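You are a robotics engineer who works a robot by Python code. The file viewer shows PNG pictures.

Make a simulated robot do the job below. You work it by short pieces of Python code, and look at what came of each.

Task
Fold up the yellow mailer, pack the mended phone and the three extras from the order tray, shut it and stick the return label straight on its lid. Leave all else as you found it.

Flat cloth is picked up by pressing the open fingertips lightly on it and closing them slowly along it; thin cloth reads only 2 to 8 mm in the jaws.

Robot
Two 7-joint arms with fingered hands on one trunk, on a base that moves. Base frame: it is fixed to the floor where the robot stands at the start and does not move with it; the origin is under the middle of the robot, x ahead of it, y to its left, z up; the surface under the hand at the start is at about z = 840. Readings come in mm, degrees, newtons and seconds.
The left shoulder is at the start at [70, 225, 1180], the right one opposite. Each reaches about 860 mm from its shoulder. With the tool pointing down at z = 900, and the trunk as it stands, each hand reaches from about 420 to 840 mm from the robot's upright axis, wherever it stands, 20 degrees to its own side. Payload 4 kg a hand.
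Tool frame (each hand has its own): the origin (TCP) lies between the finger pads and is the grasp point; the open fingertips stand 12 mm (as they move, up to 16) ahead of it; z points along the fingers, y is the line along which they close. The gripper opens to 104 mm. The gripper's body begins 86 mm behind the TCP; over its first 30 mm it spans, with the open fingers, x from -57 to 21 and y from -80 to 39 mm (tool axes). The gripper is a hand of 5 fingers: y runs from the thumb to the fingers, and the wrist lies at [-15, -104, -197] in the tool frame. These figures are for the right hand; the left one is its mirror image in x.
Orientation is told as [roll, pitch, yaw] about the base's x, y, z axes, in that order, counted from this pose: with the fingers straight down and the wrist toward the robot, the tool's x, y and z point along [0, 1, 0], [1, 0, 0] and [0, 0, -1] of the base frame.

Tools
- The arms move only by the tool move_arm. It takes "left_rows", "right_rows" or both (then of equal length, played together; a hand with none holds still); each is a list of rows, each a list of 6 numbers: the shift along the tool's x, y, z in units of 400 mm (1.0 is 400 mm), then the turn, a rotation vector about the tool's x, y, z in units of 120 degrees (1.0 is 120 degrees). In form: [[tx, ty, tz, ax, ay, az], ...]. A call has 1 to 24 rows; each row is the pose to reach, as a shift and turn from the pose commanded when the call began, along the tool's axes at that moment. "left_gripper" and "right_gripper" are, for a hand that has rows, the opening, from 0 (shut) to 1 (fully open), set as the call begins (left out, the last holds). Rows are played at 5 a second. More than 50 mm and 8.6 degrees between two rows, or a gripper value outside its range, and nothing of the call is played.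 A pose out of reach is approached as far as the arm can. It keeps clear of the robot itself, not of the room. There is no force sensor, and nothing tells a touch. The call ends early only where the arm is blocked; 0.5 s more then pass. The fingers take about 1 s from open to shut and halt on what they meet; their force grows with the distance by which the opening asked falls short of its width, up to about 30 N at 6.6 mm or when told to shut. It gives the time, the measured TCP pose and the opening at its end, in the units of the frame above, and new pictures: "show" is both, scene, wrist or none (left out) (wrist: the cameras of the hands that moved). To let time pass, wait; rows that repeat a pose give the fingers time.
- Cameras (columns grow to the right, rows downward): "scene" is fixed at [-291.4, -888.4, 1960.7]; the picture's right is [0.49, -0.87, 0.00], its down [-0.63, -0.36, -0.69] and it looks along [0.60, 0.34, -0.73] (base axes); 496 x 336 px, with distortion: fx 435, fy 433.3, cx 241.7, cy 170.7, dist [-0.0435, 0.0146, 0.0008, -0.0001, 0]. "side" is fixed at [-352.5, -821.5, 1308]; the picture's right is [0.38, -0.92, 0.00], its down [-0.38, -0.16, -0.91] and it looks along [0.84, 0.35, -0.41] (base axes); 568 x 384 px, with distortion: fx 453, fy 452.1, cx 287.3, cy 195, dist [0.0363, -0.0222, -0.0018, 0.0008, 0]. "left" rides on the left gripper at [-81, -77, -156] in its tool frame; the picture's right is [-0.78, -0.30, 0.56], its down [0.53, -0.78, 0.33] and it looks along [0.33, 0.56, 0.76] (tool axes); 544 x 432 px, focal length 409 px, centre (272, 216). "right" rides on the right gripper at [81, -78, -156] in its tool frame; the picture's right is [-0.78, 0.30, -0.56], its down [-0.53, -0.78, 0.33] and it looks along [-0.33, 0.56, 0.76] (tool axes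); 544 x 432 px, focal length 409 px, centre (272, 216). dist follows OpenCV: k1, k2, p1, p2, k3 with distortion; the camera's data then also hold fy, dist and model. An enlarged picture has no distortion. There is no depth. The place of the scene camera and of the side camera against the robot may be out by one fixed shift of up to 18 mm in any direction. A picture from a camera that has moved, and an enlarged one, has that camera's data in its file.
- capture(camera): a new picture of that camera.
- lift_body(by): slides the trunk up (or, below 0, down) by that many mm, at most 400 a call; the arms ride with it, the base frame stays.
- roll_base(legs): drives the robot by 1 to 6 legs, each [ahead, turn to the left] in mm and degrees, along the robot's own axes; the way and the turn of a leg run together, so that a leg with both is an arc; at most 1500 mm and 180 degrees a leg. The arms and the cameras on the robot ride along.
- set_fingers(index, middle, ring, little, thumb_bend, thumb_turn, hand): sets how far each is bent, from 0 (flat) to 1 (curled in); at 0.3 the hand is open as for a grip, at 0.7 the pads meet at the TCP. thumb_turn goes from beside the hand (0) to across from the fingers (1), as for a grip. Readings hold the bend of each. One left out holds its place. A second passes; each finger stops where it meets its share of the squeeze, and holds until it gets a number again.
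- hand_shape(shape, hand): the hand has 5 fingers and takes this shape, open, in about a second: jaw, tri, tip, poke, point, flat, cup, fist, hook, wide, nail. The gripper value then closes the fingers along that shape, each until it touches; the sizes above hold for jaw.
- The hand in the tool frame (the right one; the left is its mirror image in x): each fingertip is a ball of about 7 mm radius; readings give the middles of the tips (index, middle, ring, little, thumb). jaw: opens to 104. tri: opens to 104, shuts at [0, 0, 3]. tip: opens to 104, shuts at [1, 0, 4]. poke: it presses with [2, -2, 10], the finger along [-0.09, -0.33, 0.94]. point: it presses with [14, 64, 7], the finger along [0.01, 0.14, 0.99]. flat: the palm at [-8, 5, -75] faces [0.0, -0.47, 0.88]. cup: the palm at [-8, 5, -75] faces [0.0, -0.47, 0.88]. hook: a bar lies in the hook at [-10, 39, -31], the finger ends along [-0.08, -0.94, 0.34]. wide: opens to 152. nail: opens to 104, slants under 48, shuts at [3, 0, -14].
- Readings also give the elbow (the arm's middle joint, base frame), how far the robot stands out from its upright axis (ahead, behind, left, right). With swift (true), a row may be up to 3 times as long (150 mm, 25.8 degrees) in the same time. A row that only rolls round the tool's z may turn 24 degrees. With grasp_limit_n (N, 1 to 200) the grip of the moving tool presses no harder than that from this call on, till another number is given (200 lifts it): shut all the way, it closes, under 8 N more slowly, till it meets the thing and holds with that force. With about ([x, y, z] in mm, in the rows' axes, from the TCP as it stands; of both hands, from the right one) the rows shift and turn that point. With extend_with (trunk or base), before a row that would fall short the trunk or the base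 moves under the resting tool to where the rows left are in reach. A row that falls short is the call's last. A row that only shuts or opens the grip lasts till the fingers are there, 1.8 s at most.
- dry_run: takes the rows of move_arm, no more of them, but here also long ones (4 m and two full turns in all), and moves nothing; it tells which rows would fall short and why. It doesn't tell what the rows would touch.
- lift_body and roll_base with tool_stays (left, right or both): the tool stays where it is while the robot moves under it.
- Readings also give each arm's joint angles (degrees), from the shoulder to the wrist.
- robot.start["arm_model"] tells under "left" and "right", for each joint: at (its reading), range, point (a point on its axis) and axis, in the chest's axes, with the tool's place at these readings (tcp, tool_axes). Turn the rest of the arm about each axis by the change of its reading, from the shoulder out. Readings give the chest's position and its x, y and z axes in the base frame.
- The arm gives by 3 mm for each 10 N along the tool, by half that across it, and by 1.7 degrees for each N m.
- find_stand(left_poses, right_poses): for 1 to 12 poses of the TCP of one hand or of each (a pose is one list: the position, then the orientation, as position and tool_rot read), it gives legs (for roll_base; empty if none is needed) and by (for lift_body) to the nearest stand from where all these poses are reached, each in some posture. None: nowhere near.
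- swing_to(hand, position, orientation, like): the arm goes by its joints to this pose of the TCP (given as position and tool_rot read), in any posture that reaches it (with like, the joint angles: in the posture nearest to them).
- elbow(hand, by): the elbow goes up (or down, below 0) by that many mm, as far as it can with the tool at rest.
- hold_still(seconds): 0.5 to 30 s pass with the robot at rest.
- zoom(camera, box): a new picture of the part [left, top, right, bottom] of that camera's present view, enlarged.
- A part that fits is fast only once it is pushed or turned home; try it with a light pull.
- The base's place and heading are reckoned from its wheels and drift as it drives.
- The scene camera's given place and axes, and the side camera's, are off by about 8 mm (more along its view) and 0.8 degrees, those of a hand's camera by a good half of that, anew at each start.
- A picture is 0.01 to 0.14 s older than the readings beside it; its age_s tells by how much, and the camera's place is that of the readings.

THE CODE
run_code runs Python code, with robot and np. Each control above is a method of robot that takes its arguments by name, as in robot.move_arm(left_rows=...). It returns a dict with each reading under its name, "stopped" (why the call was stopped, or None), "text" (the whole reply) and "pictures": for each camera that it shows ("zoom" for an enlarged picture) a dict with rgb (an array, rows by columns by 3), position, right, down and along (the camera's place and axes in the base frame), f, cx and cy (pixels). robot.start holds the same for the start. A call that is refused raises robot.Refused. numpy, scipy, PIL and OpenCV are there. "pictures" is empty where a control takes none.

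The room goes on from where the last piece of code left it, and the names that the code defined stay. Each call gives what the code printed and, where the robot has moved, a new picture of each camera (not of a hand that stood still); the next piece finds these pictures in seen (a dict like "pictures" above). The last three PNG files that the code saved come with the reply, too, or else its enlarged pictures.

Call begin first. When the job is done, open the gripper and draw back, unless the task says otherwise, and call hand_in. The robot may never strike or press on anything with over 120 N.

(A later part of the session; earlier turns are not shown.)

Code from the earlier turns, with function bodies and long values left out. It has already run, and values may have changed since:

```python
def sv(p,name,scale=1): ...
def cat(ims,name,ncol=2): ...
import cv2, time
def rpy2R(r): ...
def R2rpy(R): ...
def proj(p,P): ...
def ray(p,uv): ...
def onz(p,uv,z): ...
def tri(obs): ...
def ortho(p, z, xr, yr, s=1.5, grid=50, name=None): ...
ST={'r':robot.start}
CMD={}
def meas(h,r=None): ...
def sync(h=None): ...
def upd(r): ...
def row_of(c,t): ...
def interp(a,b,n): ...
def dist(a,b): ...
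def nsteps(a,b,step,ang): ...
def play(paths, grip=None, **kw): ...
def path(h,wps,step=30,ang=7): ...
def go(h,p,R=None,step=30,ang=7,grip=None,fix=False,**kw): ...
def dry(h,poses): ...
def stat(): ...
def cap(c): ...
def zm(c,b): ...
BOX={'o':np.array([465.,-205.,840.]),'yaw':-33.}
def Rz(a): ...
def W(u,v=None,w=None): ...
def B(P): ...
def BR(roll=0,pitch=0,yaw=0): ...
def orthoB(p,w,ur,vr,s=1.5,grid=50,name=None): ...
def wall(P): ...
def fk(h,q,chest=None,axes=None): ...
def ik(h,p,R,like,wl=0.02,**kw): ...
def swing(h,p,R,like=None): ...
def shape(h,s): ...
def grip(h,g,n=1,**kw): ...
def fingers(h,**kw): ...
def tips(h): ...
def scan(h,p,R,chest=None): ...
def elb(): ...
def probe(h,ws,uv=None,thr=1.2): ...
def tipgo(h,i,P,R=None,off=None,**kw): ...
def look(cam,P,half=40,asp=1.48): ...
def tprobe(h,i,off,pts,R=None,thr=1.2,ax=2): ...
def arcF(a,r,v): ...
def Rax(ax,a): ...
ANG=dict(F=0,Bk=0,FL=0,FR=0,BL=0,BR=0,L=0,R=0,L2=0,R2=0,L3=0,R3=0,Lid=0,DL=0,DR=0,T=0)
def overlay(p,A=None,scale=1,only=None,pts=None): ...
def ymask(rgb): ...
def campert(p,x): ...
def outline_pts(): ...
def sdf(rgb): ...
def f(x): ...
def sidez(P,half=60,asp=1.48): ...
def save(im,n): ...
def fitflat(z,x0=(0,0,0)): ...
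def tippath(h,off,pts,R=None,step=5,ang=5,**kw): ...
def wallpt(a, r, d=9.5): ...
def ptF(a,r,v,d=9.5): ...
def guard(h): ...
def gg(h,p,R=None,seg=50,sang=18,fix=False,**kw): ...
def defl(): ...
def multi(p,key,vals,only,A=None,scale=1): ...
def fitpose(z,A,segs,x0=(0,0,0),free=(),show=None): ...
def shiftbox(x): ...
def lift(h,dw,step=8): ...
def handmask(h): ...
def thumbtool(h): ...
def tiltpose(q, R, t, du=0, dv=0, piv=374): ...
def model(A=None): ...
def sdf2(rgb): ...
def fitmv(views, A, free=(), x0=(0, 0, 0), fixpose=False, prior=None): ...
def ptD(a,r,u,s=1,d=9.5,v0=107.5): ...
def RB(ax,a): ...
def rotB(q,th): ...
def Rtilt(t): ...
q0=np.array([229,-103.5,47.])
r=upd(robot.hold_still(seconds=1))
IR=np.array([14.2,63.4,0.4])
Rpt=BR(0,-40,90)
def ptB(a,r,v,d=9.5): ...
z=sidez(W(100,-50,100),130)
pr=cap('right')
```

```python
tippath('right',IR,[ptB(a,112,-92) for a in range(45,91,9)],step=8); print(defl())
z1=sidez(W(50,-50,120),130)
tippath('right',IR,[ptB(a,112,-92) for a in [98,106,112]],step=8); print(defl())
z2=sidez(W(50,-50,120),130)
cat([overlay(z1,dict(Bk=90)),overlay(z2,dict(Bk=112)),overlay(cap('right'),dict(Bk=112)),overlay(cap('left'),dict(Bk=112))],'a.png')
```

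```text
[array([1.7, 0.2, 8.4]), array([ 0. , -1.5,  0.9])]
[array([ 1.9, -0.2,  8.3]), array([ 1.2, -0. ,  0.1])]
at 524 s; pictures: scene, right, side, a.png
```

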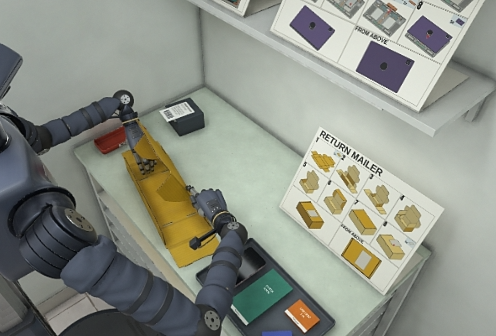

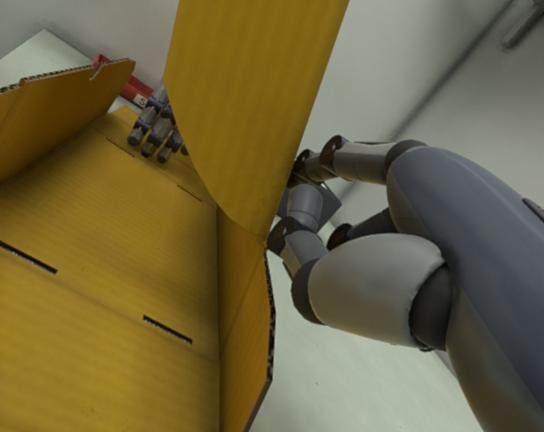

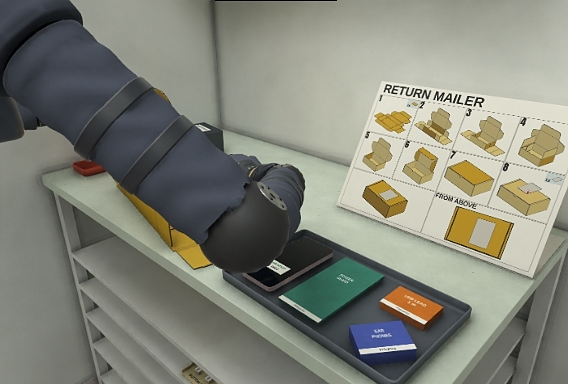

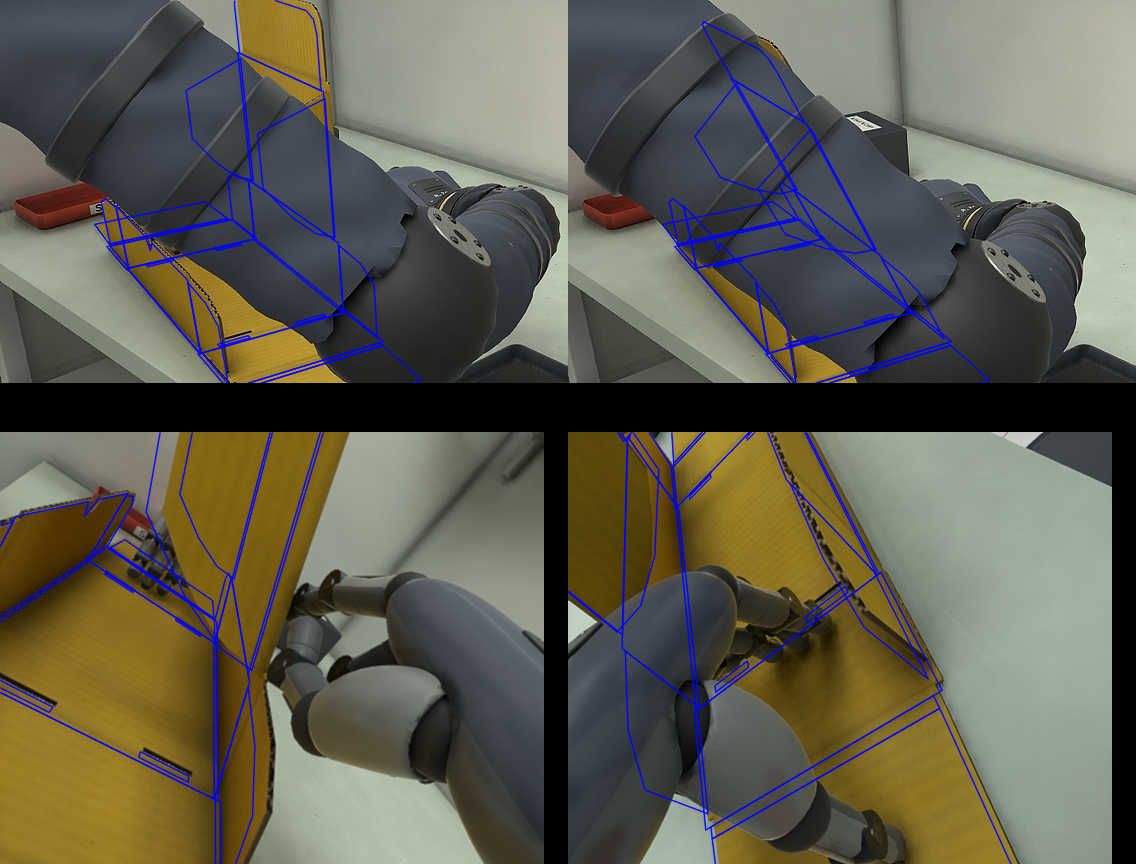

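```python
print(B(ST['r']['right_elbow']))
tippath('right',IR,[ptB(a,112,-92) for a in [118,124,129]],step=6); print(defl(),B(ST['r']['right_elbow']))
p1=cap('right')
robot.hold_still(seconds=3)
tippath('right',IR,[ptB(a,112,-92) for a in [120,110,100,90,80,70]],step=8)
robot.hold_still(seconds=2)
cat([multi(p1,'Bk',[115,125,135],['BR','DR']),multi(cap('right'),'Bk',[80,90,100],['BR','DR'])],'a.png')
```

```text
[-124.  -572.2  235.4]
[array([ 1.4, -1.5,  7.1]), array([ 1.2, -1.4,  0.8])] [-139.4 -581.5  229.1]
at 538 s; pictures: scene, right, left, side, a.png
```

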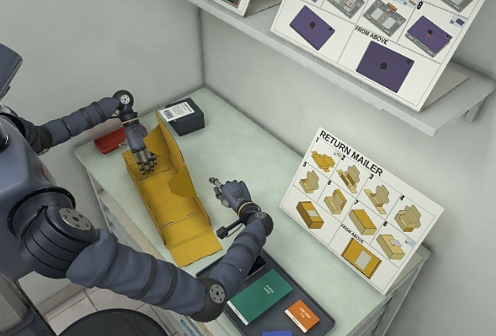

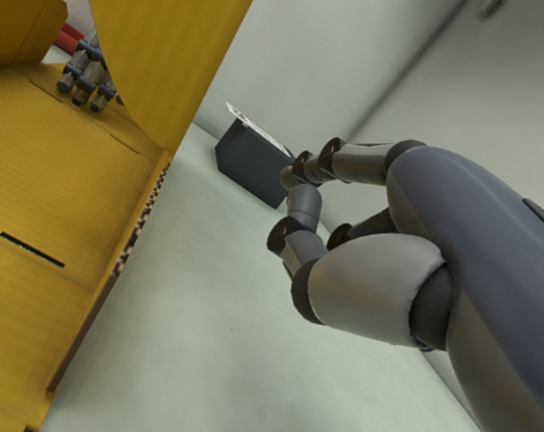

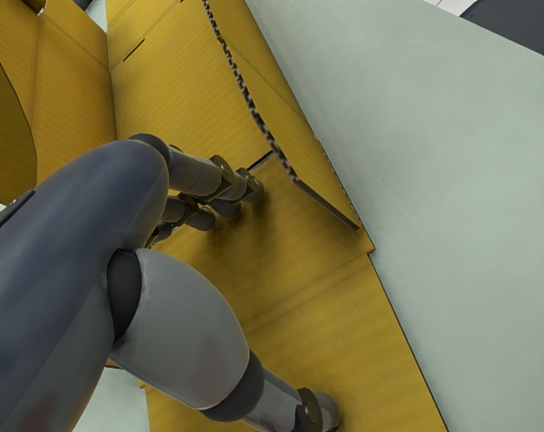

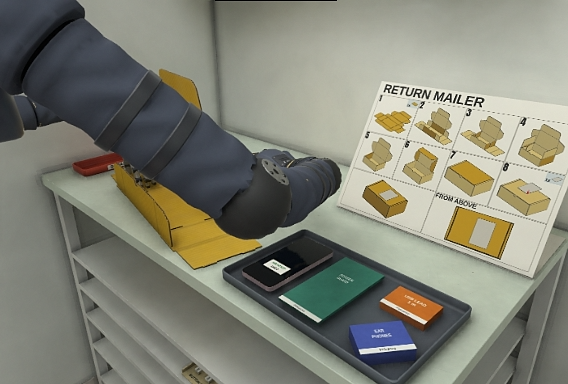

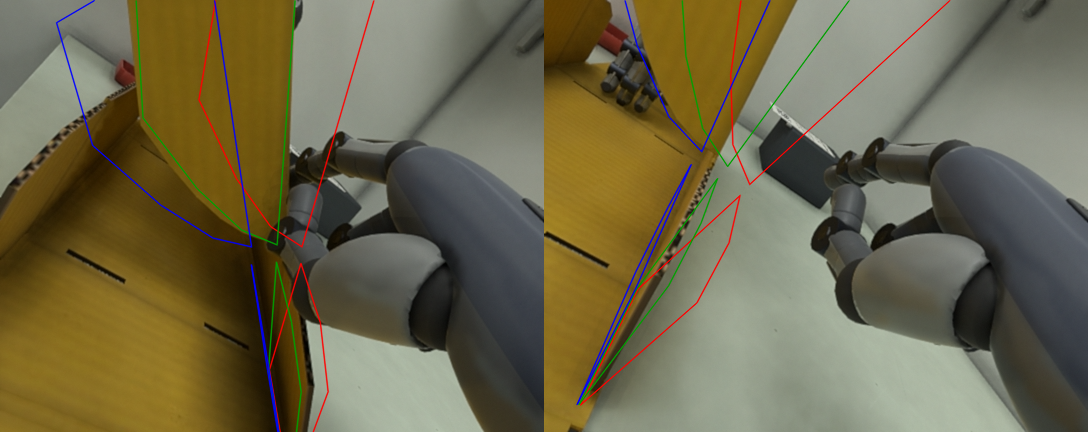

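```python
ANG.update(Bk=94,Lid=3)
Rpt=BR(0,-25,90)
def ptE(a,r,fb,s,w=45,d=9.5,uh=76.5):
    # fb=+1 back ear, -1 front ear ; s=+1 left, -1 right
    a=np.radians(a)
    return (fb*(uh-r*np.sin(a)+d*np.cos(a)), s*(117+r*np.cos(a)+d*np.sin(a)), w)
tippath('right',IR,[(125,-172,100)],Rpt,step=20)
tipgo('right',0,W(105,-172,48),Rpt,off=IR,fix=True)
tippath('right',IR,[ptE(a,55,1,-1,48,uh=74) for a in range(0,91,10)],step=7); print(defl())
p1=cap('right')
tippath('right',IR,[ptE(a,55,1,-1,48,uh=75) for a in [100,110,120,127]],step=7); print(defl())
p2=cap('right'); robot.hold_still(seconds=3)
tippath('right',IR,[ptE(a,55,1,-1,48,uh=75) for a in [115,100,85,70]]+[(30,-175,60)],step=8)
robot.hold_still(seconds=1)
cat([overlay(p1,dict(BR=90,Bk=91),only=['BR','Bk','R','DR']),multi(p2,'BR',[115,125,135],['BR'],dict(Bk=91)),multi(cap('right'),'BR',[80,90,100],['BR'],dict(Bk=91)),multi(cap('left'),'BR',[80,90,100],['BR'],dict(Bk=91))],'a.png')
```

```text
[array([-0.4, -3. ,  6.6]), array([3.5, 1.9, 1.6])]
[array([1.9, 1. , 8.9]), array([ 2.5, -2.9,  3. ])]
at 557 s; pictures: scene, right, left, side, a.png
```

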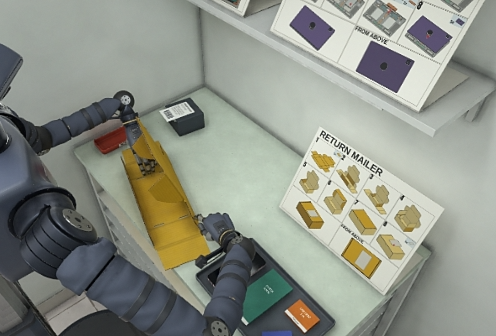

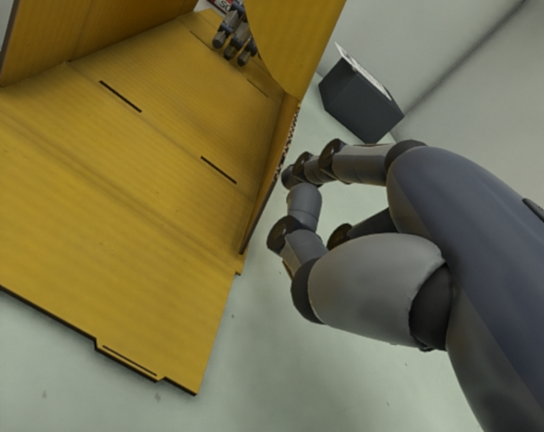

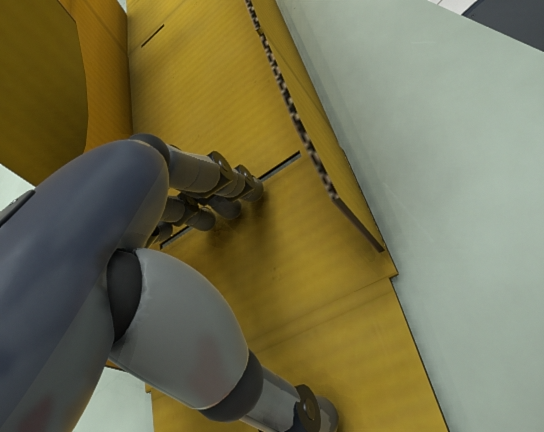

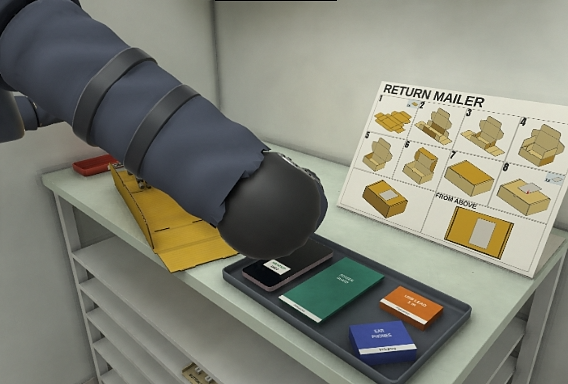

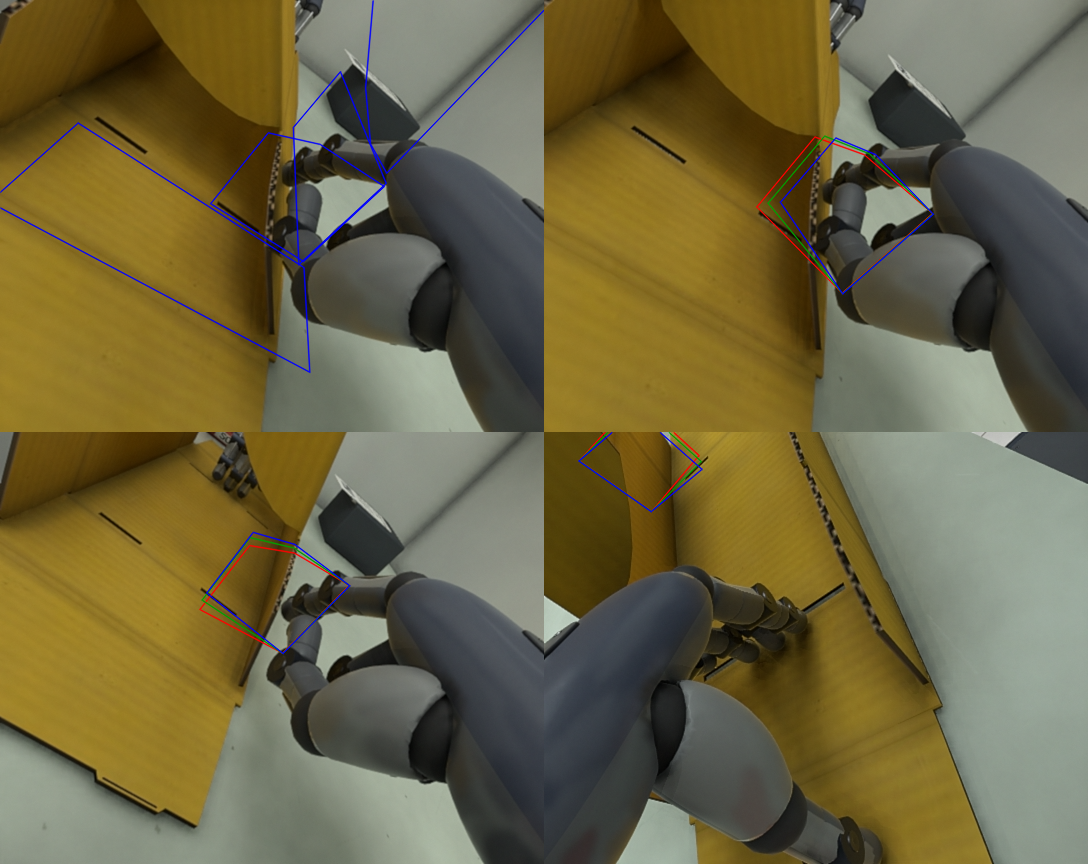

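```python
tippath('right',IR,[(60,-185,70),(60,-230,170)],step=20)
upd(robot.elbow(hand='right',by=120))
lift('left',25); sync('left')
z=sidez(W(0,-50,90),150); pr=cap('right'); pl=cap('left')
x,e=fitmv([(z,{'R3':[0,1,2]}),(pr,{'R3':[0,1,2]}),(pl,{'L3':[0],'L':[0]})],{},x0=(-25,0,-5)); print(x,e); shiftbox(x); print(BOX)
cat([multi(z,'Bk',[95,105,115],['Bk','Lid','T','DR','BR','R3','F']),multi(pr,'Bk',[95,105,115],['Bk','Lid','T','DR','BR','R3','F'])],'a.png')
```

```text
[-17.3  21.7  -3.6] 0.93
{'o': array([ 432.3, -181.3,  840. ]), 'yaw': np.float64(-36.493358017827155)}
at 566 s; pictures: scene, right, left, side, a.png
```

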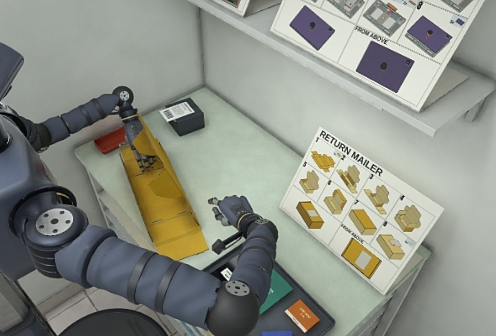

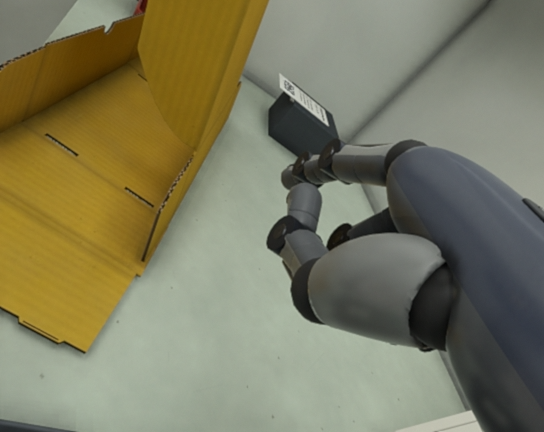

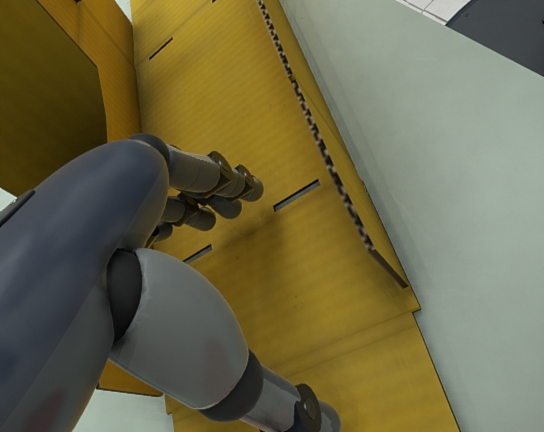

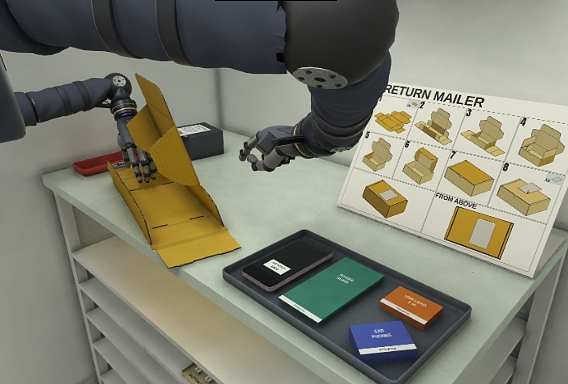

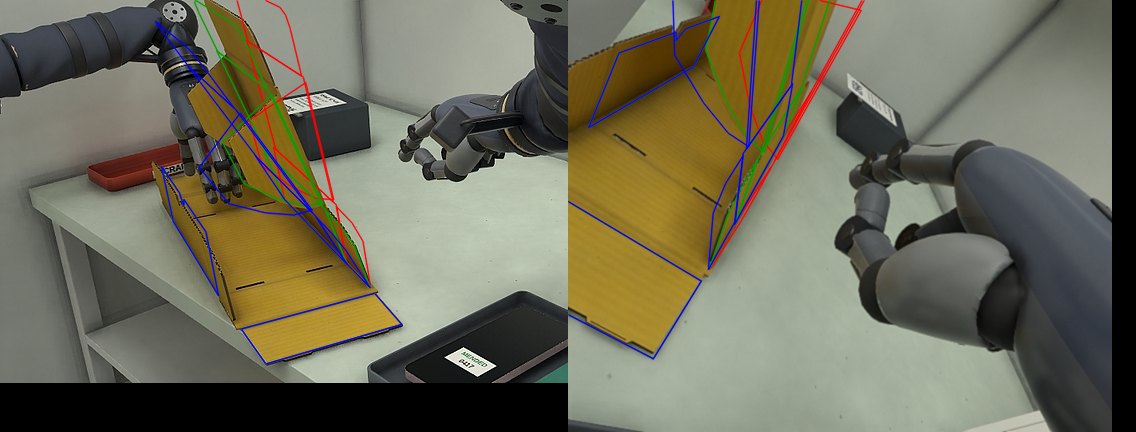

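```python
ANG.update(Bk=104,Lid=1)
q=B(CMD['left'][0]); print(q)
go('left',W(q[0],q[1],6),step=4)
Rp2=BR(0,-50,90)
def ptDR(th,a=85,d=76,v=-88): 
    p=rotB((154+a,v,2+d),th); return tuple(p)
print(ptDR(108),ptDR(72))
gg('right',W(-55,-200,135)-Rp2@IR,Rp2,fix=True)
tippath('right',IR,[ptDR(112)],step=15)
tippath('right',IR,[ptDR(t) for t in [104,96,88,80,72]],step=8); print(defl())
p1=cap('left'); z1=sidez(W(0,-50,120),150)
tippath('right',IR,[ptDR(t) for t in [80,90,100]]+[ptDR(102,v=-180)],step=10)
robot.hold_still(seconds=2)
z=sidez(W(0,-50,120),150)
cat([multi(z1,'Bk',[70,80,90],['Bk','Lid','T','DR','BR']),multi(z,'Bk',[80,90,100],['Bk','Lid','T','DR','BR'])],'a.png')
```

```text
[-24.3 169.6  29.2]
(np.float64(-46.09066247599016), np.float64(-88.0), np.float64(132.93049062602896)) (np.float64(54.33986069586778), np.float64(-88.0), np.float64(179.96287716989596))
[array([ 0.3, -1.2,  7.8]), array([ 0.2, -2.2,  0.4])]
at 589 s; pictures: scene, right, left, side, a.png
```

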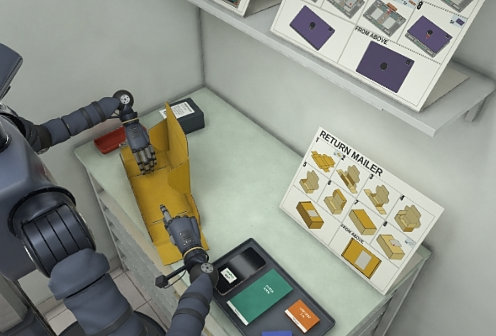

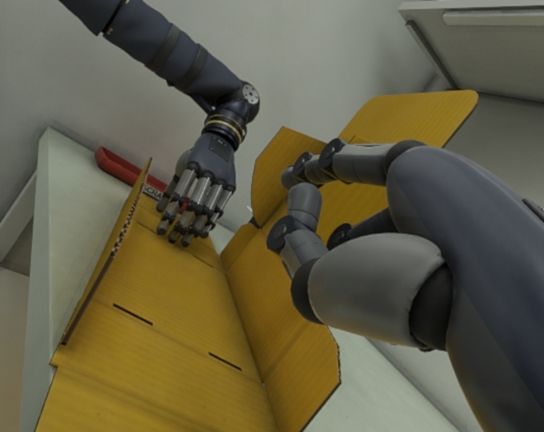

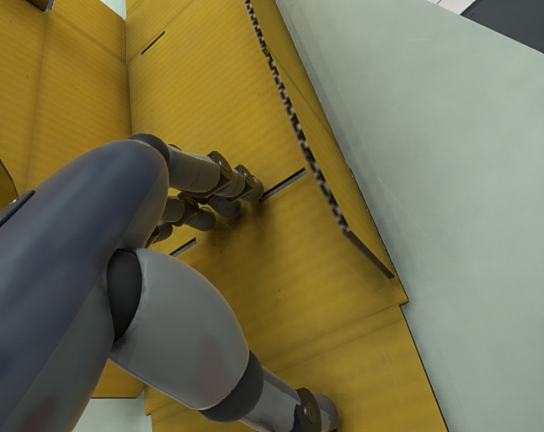

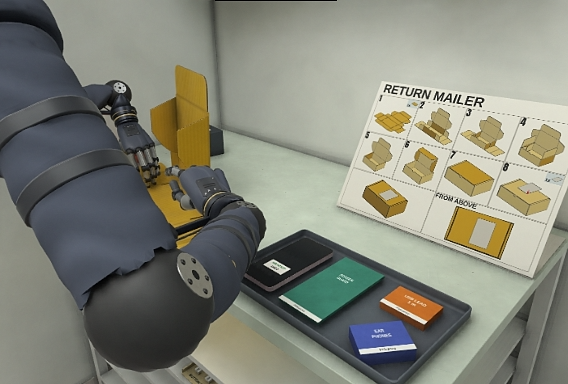

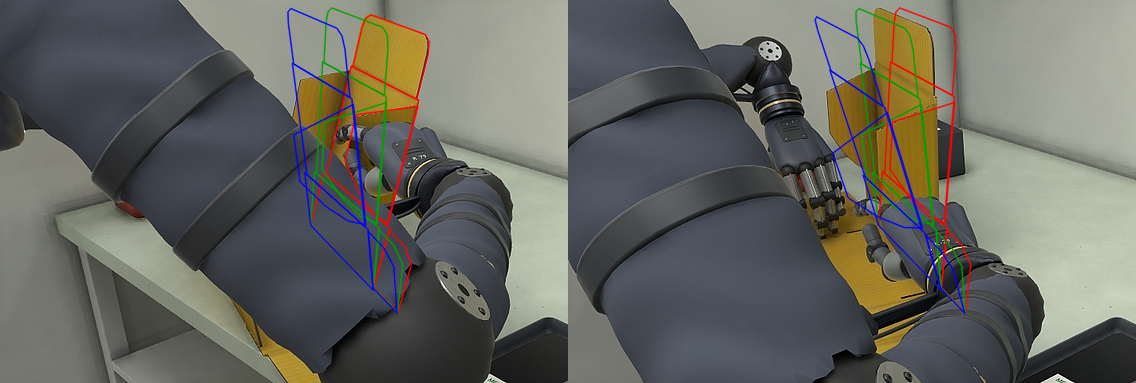

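```python
ANG.update(Bk=87,Lid=0)
def guard(h):
    if h=='left':
        for k in range(3):
            e=np.array(ST['r']['left_elbow'])
            if wall(e)>=112: break
            r=upd(robot.elbow(hand='left',by=-35 if e[2]>1000 else 60)); print('elbow fix',wall(e).round(),e[2],'->',wall(r['left_elbow']).round(),r['left_elbow'][2])
    e=np.array(ST['r'][h+'_elbow'])
    if h=='right' and e[2]<1090:
        r=upd(robot.elbow(hand=h,by=90))
    if h=='left' and e[2]<975:
        r=upd(robot.elbow(hand=h,by=30)); print('elbow up',h,e[2],r[h+'_elbow'][2], wall(r[h+'_elbow']).round())
gg('right',W(30,-235,150)-Rpt@IR,Rpt); upd(robot.elbow(hand='right',by=100))
lift('left',20); sync('left')
gg('left',W(-30,170,105),BR(yaw=-90),seg=30); grip('left',0.55)
gg('left',W(-60,130,110),BR(yaw=-80),seg=30)
gg('left',W(-55,20,110),BR(yaw=-60),seg=30)
gg('left',W(-15,-50,105),BR(yaw=0),seg=30); print(elb())
gg('left',W(0,-50,22),BR(yaw=0),seg=30,fix=True); print(elb(),B(tips('left')))
z=sidez(W(20,-50,60),100); pr=cap('right'); pl=cap('left')
cat([overlay(z),overlay(pr),overlay(pl)],'a.png')
```

```text
elbow fix 104.0 1071.1 -> 140.0 1046.5
elbow fix 102.0 1065.4 -> 147.0 1032.6
260
253 [[ 35.1 -56.   17.8]
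 [ 36.2 -39.3  17.8]
 [ 36.6 -23.2  21.2]
 [ 38.1  -7.7  33.2]
 [-36.3 -50.   18.5]]
at 613 s; pictures: scene, right, left, side, a.png
```

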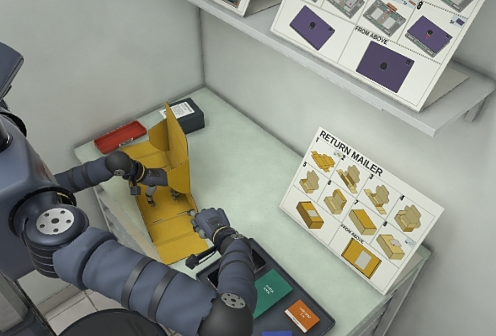

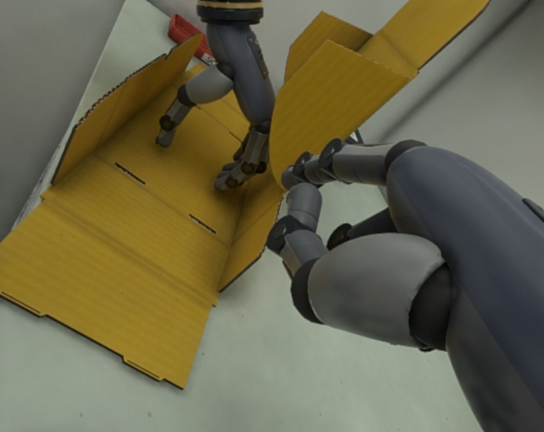

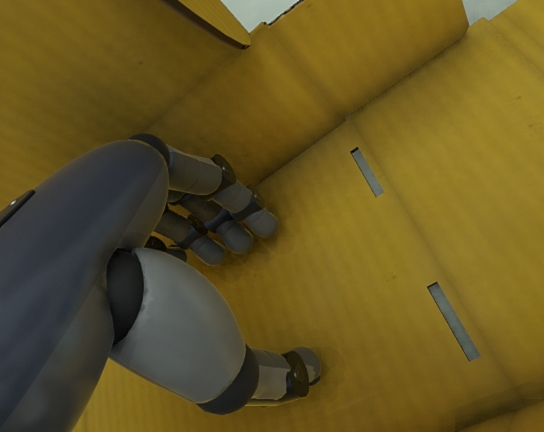

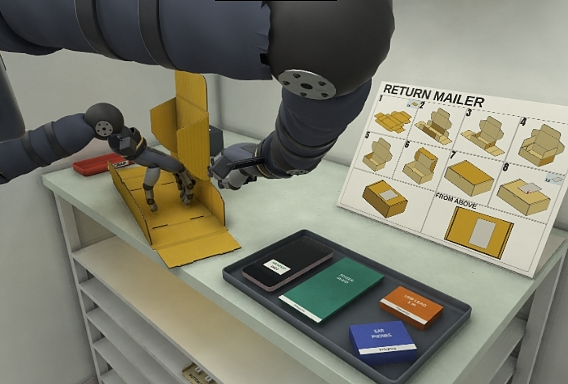

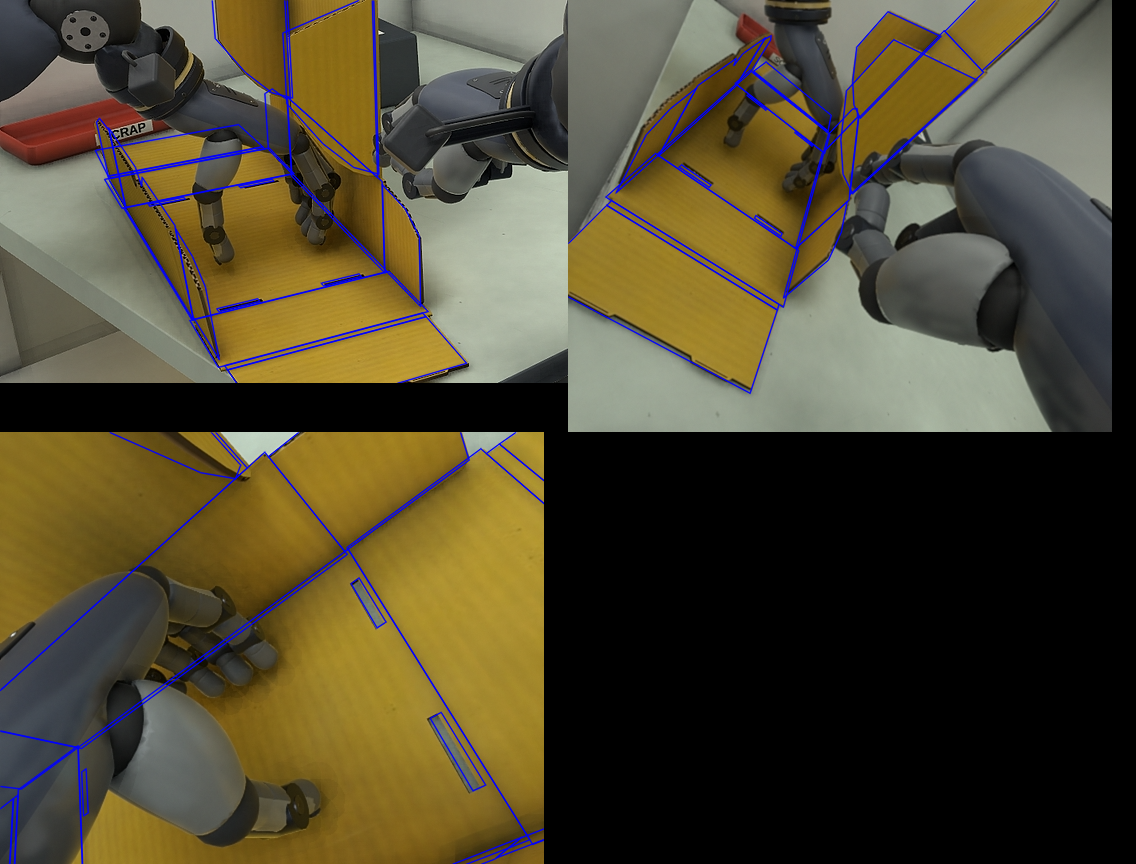

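```python
zz=sidez(W(30,-50,50),30); save(cv2.resize(zz['rgb'],None,fx=1.5,fy=1.5),'a.png')
X,r=tri([(z,(328,188)),(pl,(226,170))]); print(B(X),r, meas('left')[1].T@(X-meas('left')[0]))
X,r=tri([(z,(317,219)),(pl,(253,203))]); print(B(X),r, meas('left')[1].T@(X-meas('left')[0]))
zr=look('right',W(45,-50,50),60); save(zr['rgb'],'b.png')
```

```text
[ 50.1 -65.2  58.6] [array([-2.1,  3.5]), array([-5.1, -5.1])] [-15.2  50.  -36.9]
[ 41.1 -62.3  35. ] [array([-0.4,  0.5]), array([-0.7, -0.8])] [-12.3  40.9 -13.4]
at 613 s; pictures: a.png, b.png
```

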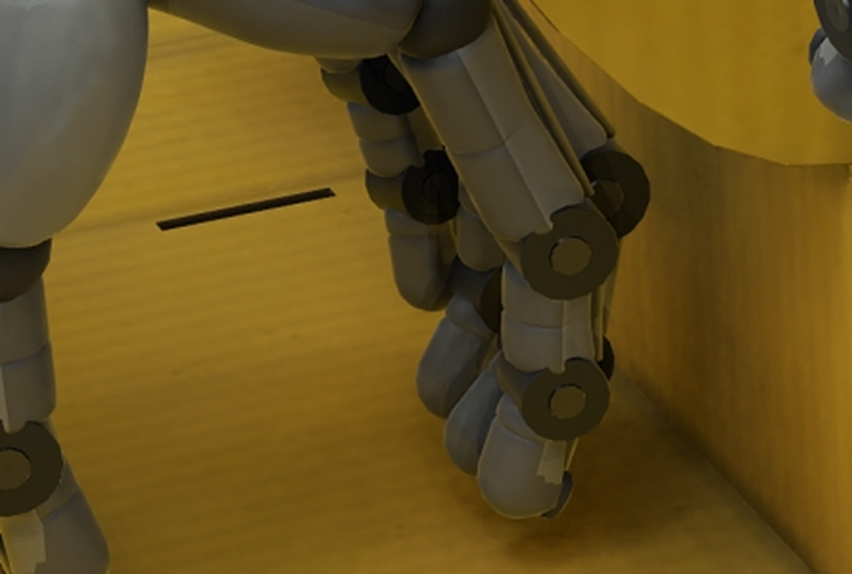

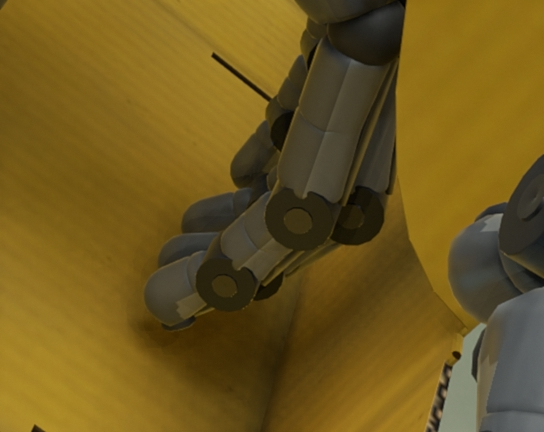

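```python
go('left',W(14,-50,22),fix=True); go('left',W(14,-50,6),step=4); print(defl(),B(tips('left')))
gg('right',W(110,-235,130)-Rpt@IR,Rpt); gg('right',W(108,-174,34)-Rpt@IR,Rpt,fix=True)
ims=[]
for a0,a1 in [(0,25),(25,50)]:
    tippath('right',IR,[ptE(a,57,1,-1,34,uh=78) for a in np.linspace(a0,a1,4)],step=5); print(a1,defl())
    ims.append(overlay(cap('left'),dict(BR=a1,Bk=87)))
ims.append(overlay(cap('right'),dict(BR=a1,Bk=87)))
cat(ims,'a.png')
```

```text
[array([-0.5, -1. ,  8.5]), array([-0.6, -3.3,  0. ])] [[ 48.4 -57.   10.8]
 [ 49.1 -40.   10.7]
 [ 49.9 -24.2  14.1]
 [ 51.3  -8.7  26.1]
 [-23.  -51.   11.3]]
25 [array([-3. , -0.7,  9.1]), array([ 0.4, -0.2, -1.8])]
50 [array([-2.6, -0.6,  9.3]), array([-0.5, -0.1, -0.3])]
at 626 s; pictures: scene, right, left, side, a.png
```

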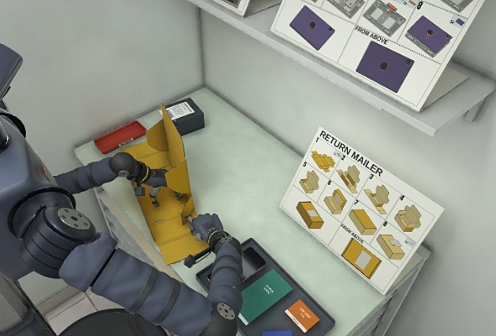

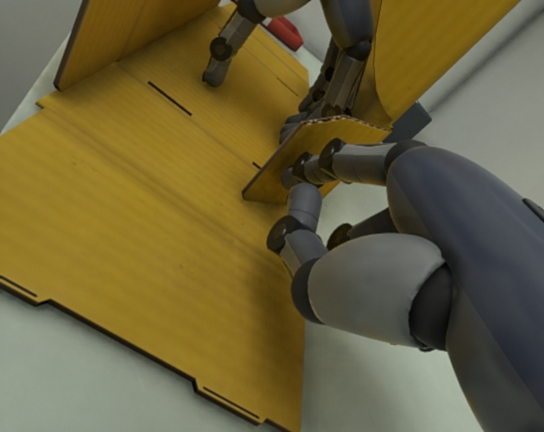

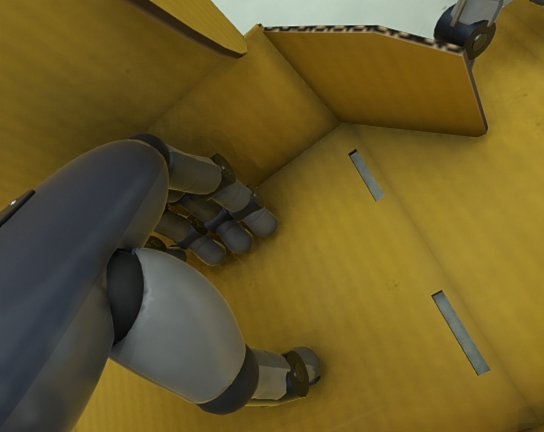

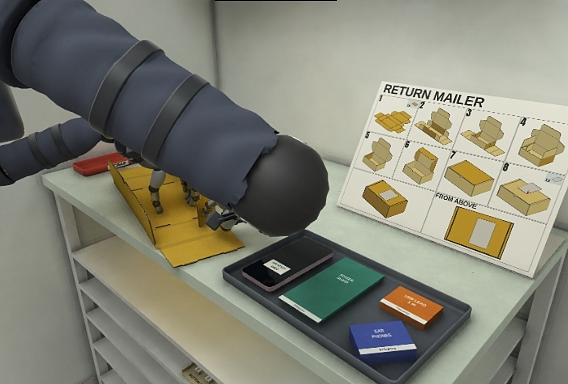

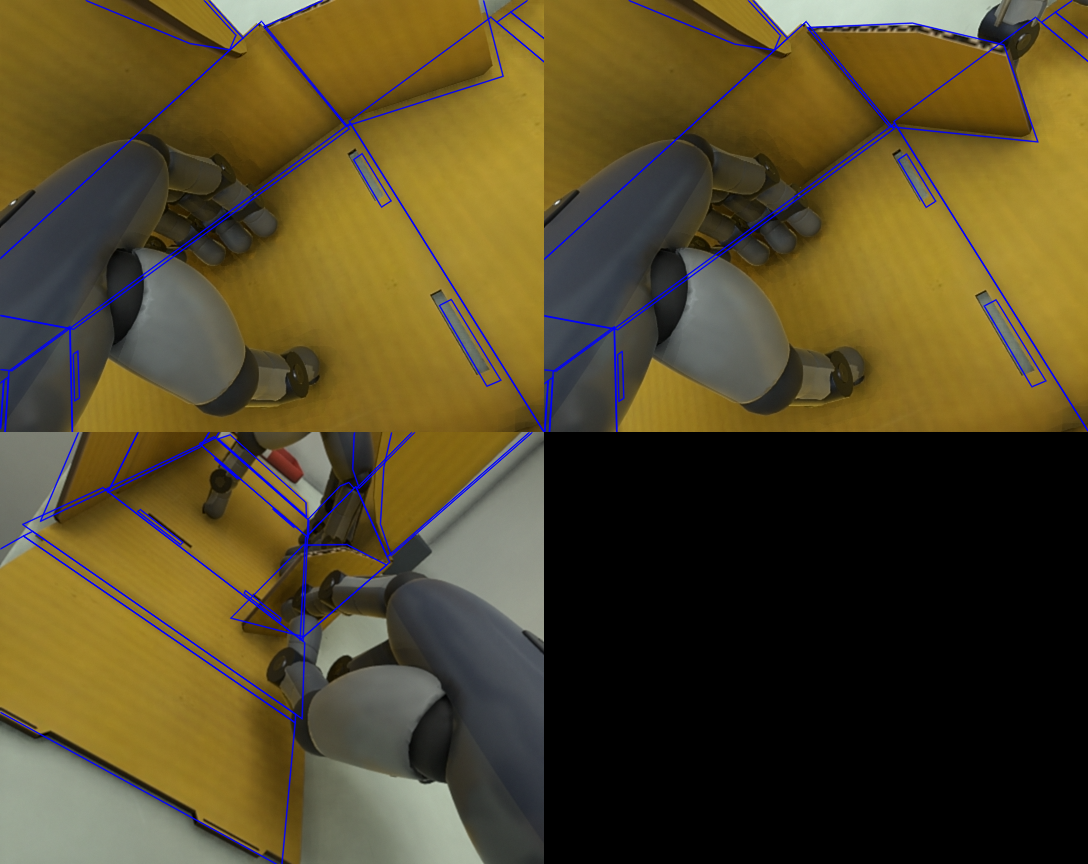

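```python
tippath('right',IR,[ptE(a,57,1,-1,34,uh=78) for a in range(60,131,10)],step=6); print(defl())
p1=cap('left'); robot.hold_still(seconds=4)
tippath('right',IR,[ptE(a,57,1,-1,34,uh=78) for a in [115,100,85,70]]+[(25,-185,50)],step=8)
robot.hold_still(seconds=2)
cat([multi(p1,'BR',[115,125,135],['BR']),multi(cap('left'),'BR',[80,90,100],['BR'])],'a.png')
```

```text
[array([-3. , -0.4,  9.1]), array([-0.5, -0.2, -2.3])]
at 638 s; pictures: scene, right, left, side, a.png
```

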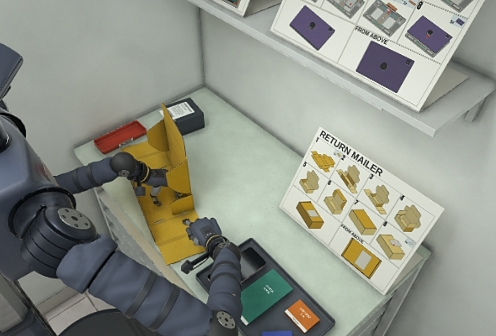

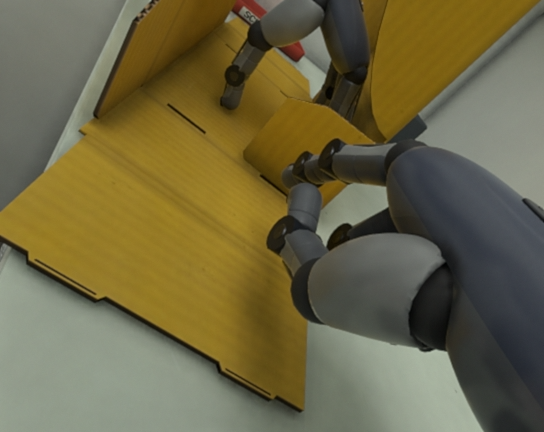

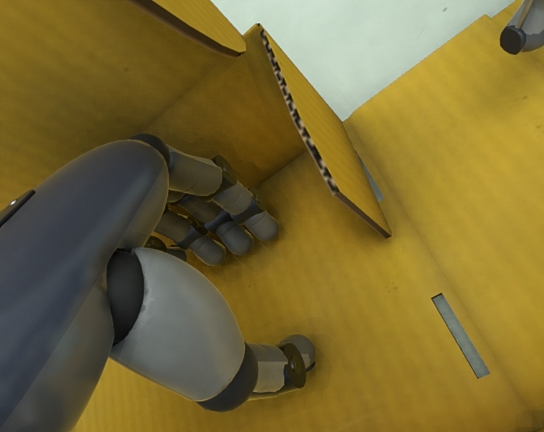

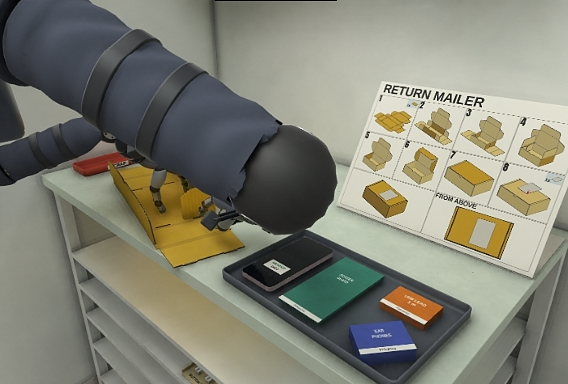

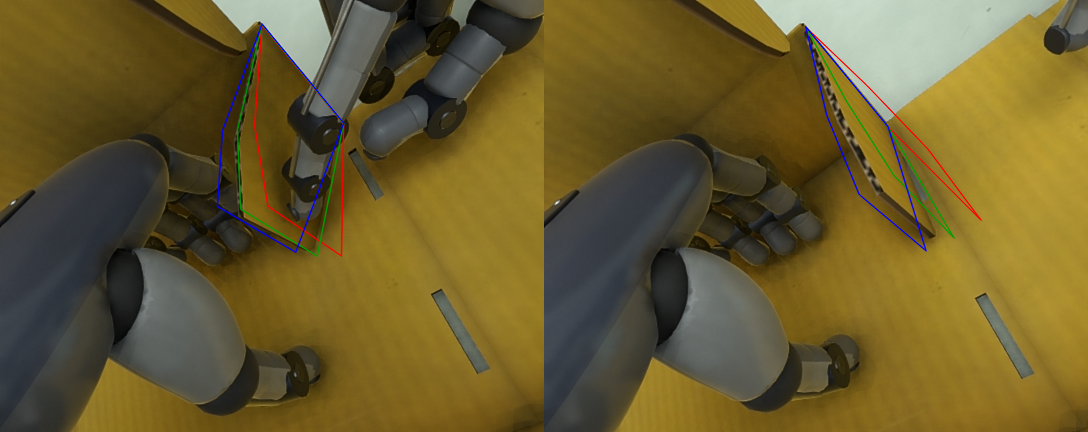

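```python
ANG.update(BR=94)
def onplaneB(p,uv,ax,val):
    o,d=ray(p,uv); o=B(o); d=d@Rz(BOX['yaw']); return o+d*(val-o[ax])/d[ax]
for uv,r in [((218,170),24),((207,197),16),((213,235),11),((223,254),10)]:
    X=onplaneB(z,uv,1,-50); print(X,'back at',round(X[0]-r/1.35,1))
lift('left',16); sync('left')
gg('right',W(0,-240,140)-Rpt@IR,Rpt)
go('left',W(-5,-50,22),fix=True)
zz=sidez(W(-50,-50,50),40); save(overlay(zz,dict(F=90),scale=1.5,only=['F','FR','base']),'a.png')
```

```text
[-27.9 -50.   88.1] back at -45.7
[-39. -50.  68.] back at -50.8
[-38.5 -50.   35.6] back at -46.7
[-33.  -50.   17.7] back at -40.4
at 643 s; pictures: scene, right, left, side, a.png
```

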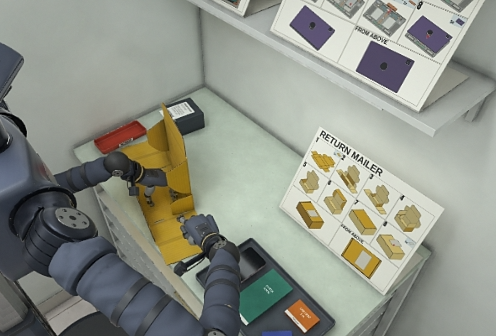

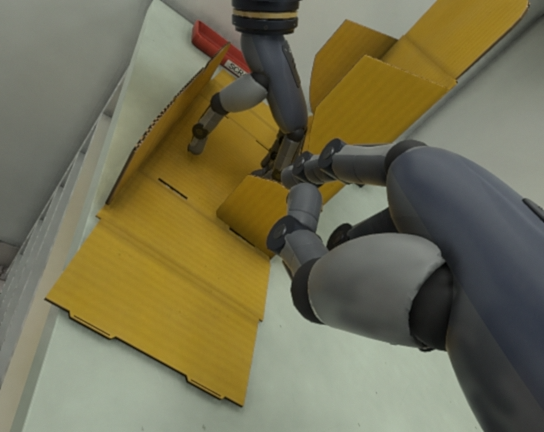

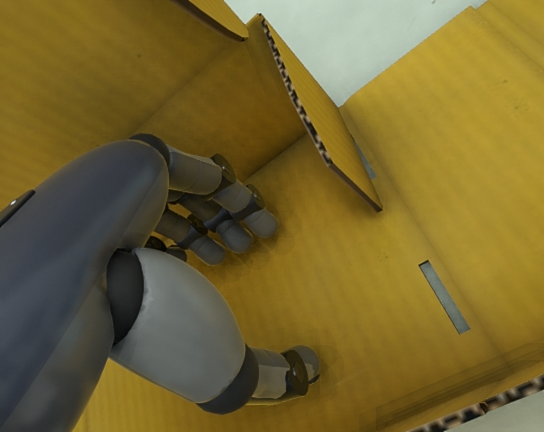

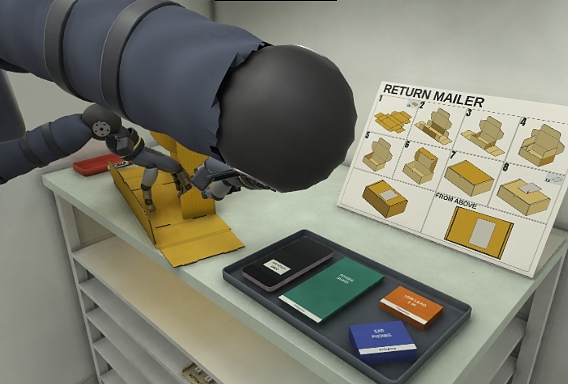

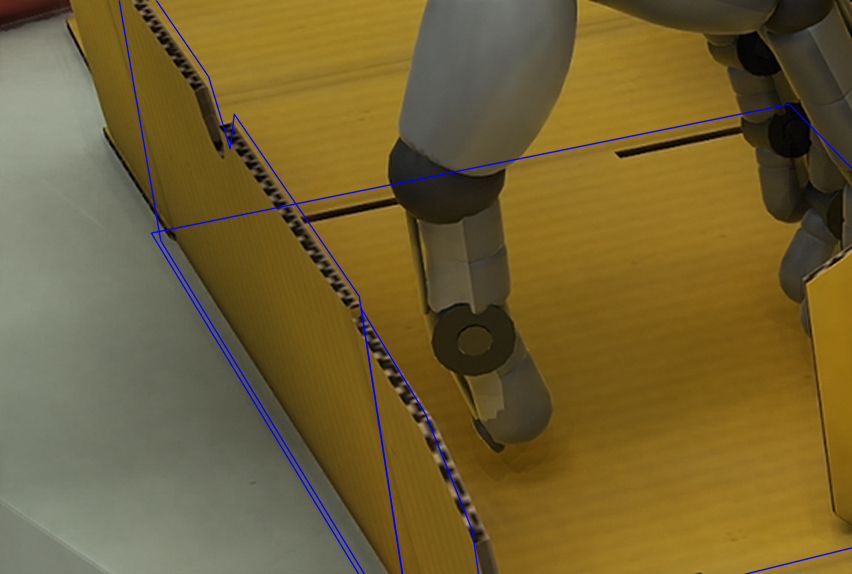

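```python
go('left',W(-23,-50,22),step=5,fix=True); go('left',W(-23,-50,6),step=4); print(defl(),B(tips('left')))
gg('right',W(-105,-200,130)-Rpt@IR,Rpt); gg('right',W(-104,-176,36)-Rpt@IR,Rpt,fix=True); print(B(ST['r']['right_elbow']),B(tips('right')))
ims=[cap('right')['rgb']]
for a0,a1 in [(0,25),(25,50)]:
    tippath('right',IR,[ptE(a,58,-1,-1,36,uh=77) for a in np.linspace(a0,a1,4)],step=5); print(a1,defl())
    ims.append(overlay(cap('right'),dict(FR=a1),only=['FR','F','R']))
ims.append(overlay(cap('left'),dict(FR=a1)))
cat(ims,'a.png')
```

```text
[array([ 0.9, -0.6,  8. ]), array([ 0.3,  0.6, -1.1])] [[ 12.  -56.6  10.2]
 [ 13.3 -39.6  10.3]
 [ 14.3 -23.8  13.6]
 [ 15.8  -8.2  25.6]
 [-60.4 -49.5  11. ]]
[ -30.2 -652.8  334.1] [[-106.1 -176.7   36.3]
 [ -76.6 -262.6   59.1]
 [ -60.8 -265.3   63.5]
 [ -48.2 -268.    66.2]
 [-107.6 -217.    47. ]]
25 [array([ 1.4, -0.5,  7.7]), array([ 0.3, -1.2, -0.2])]
50 [array([ 1.2, -0.8,  7.7]), array([-1.5, -2.1, -1.3])]
at 656 s; pictures: scene, right, left, side, a.png
```

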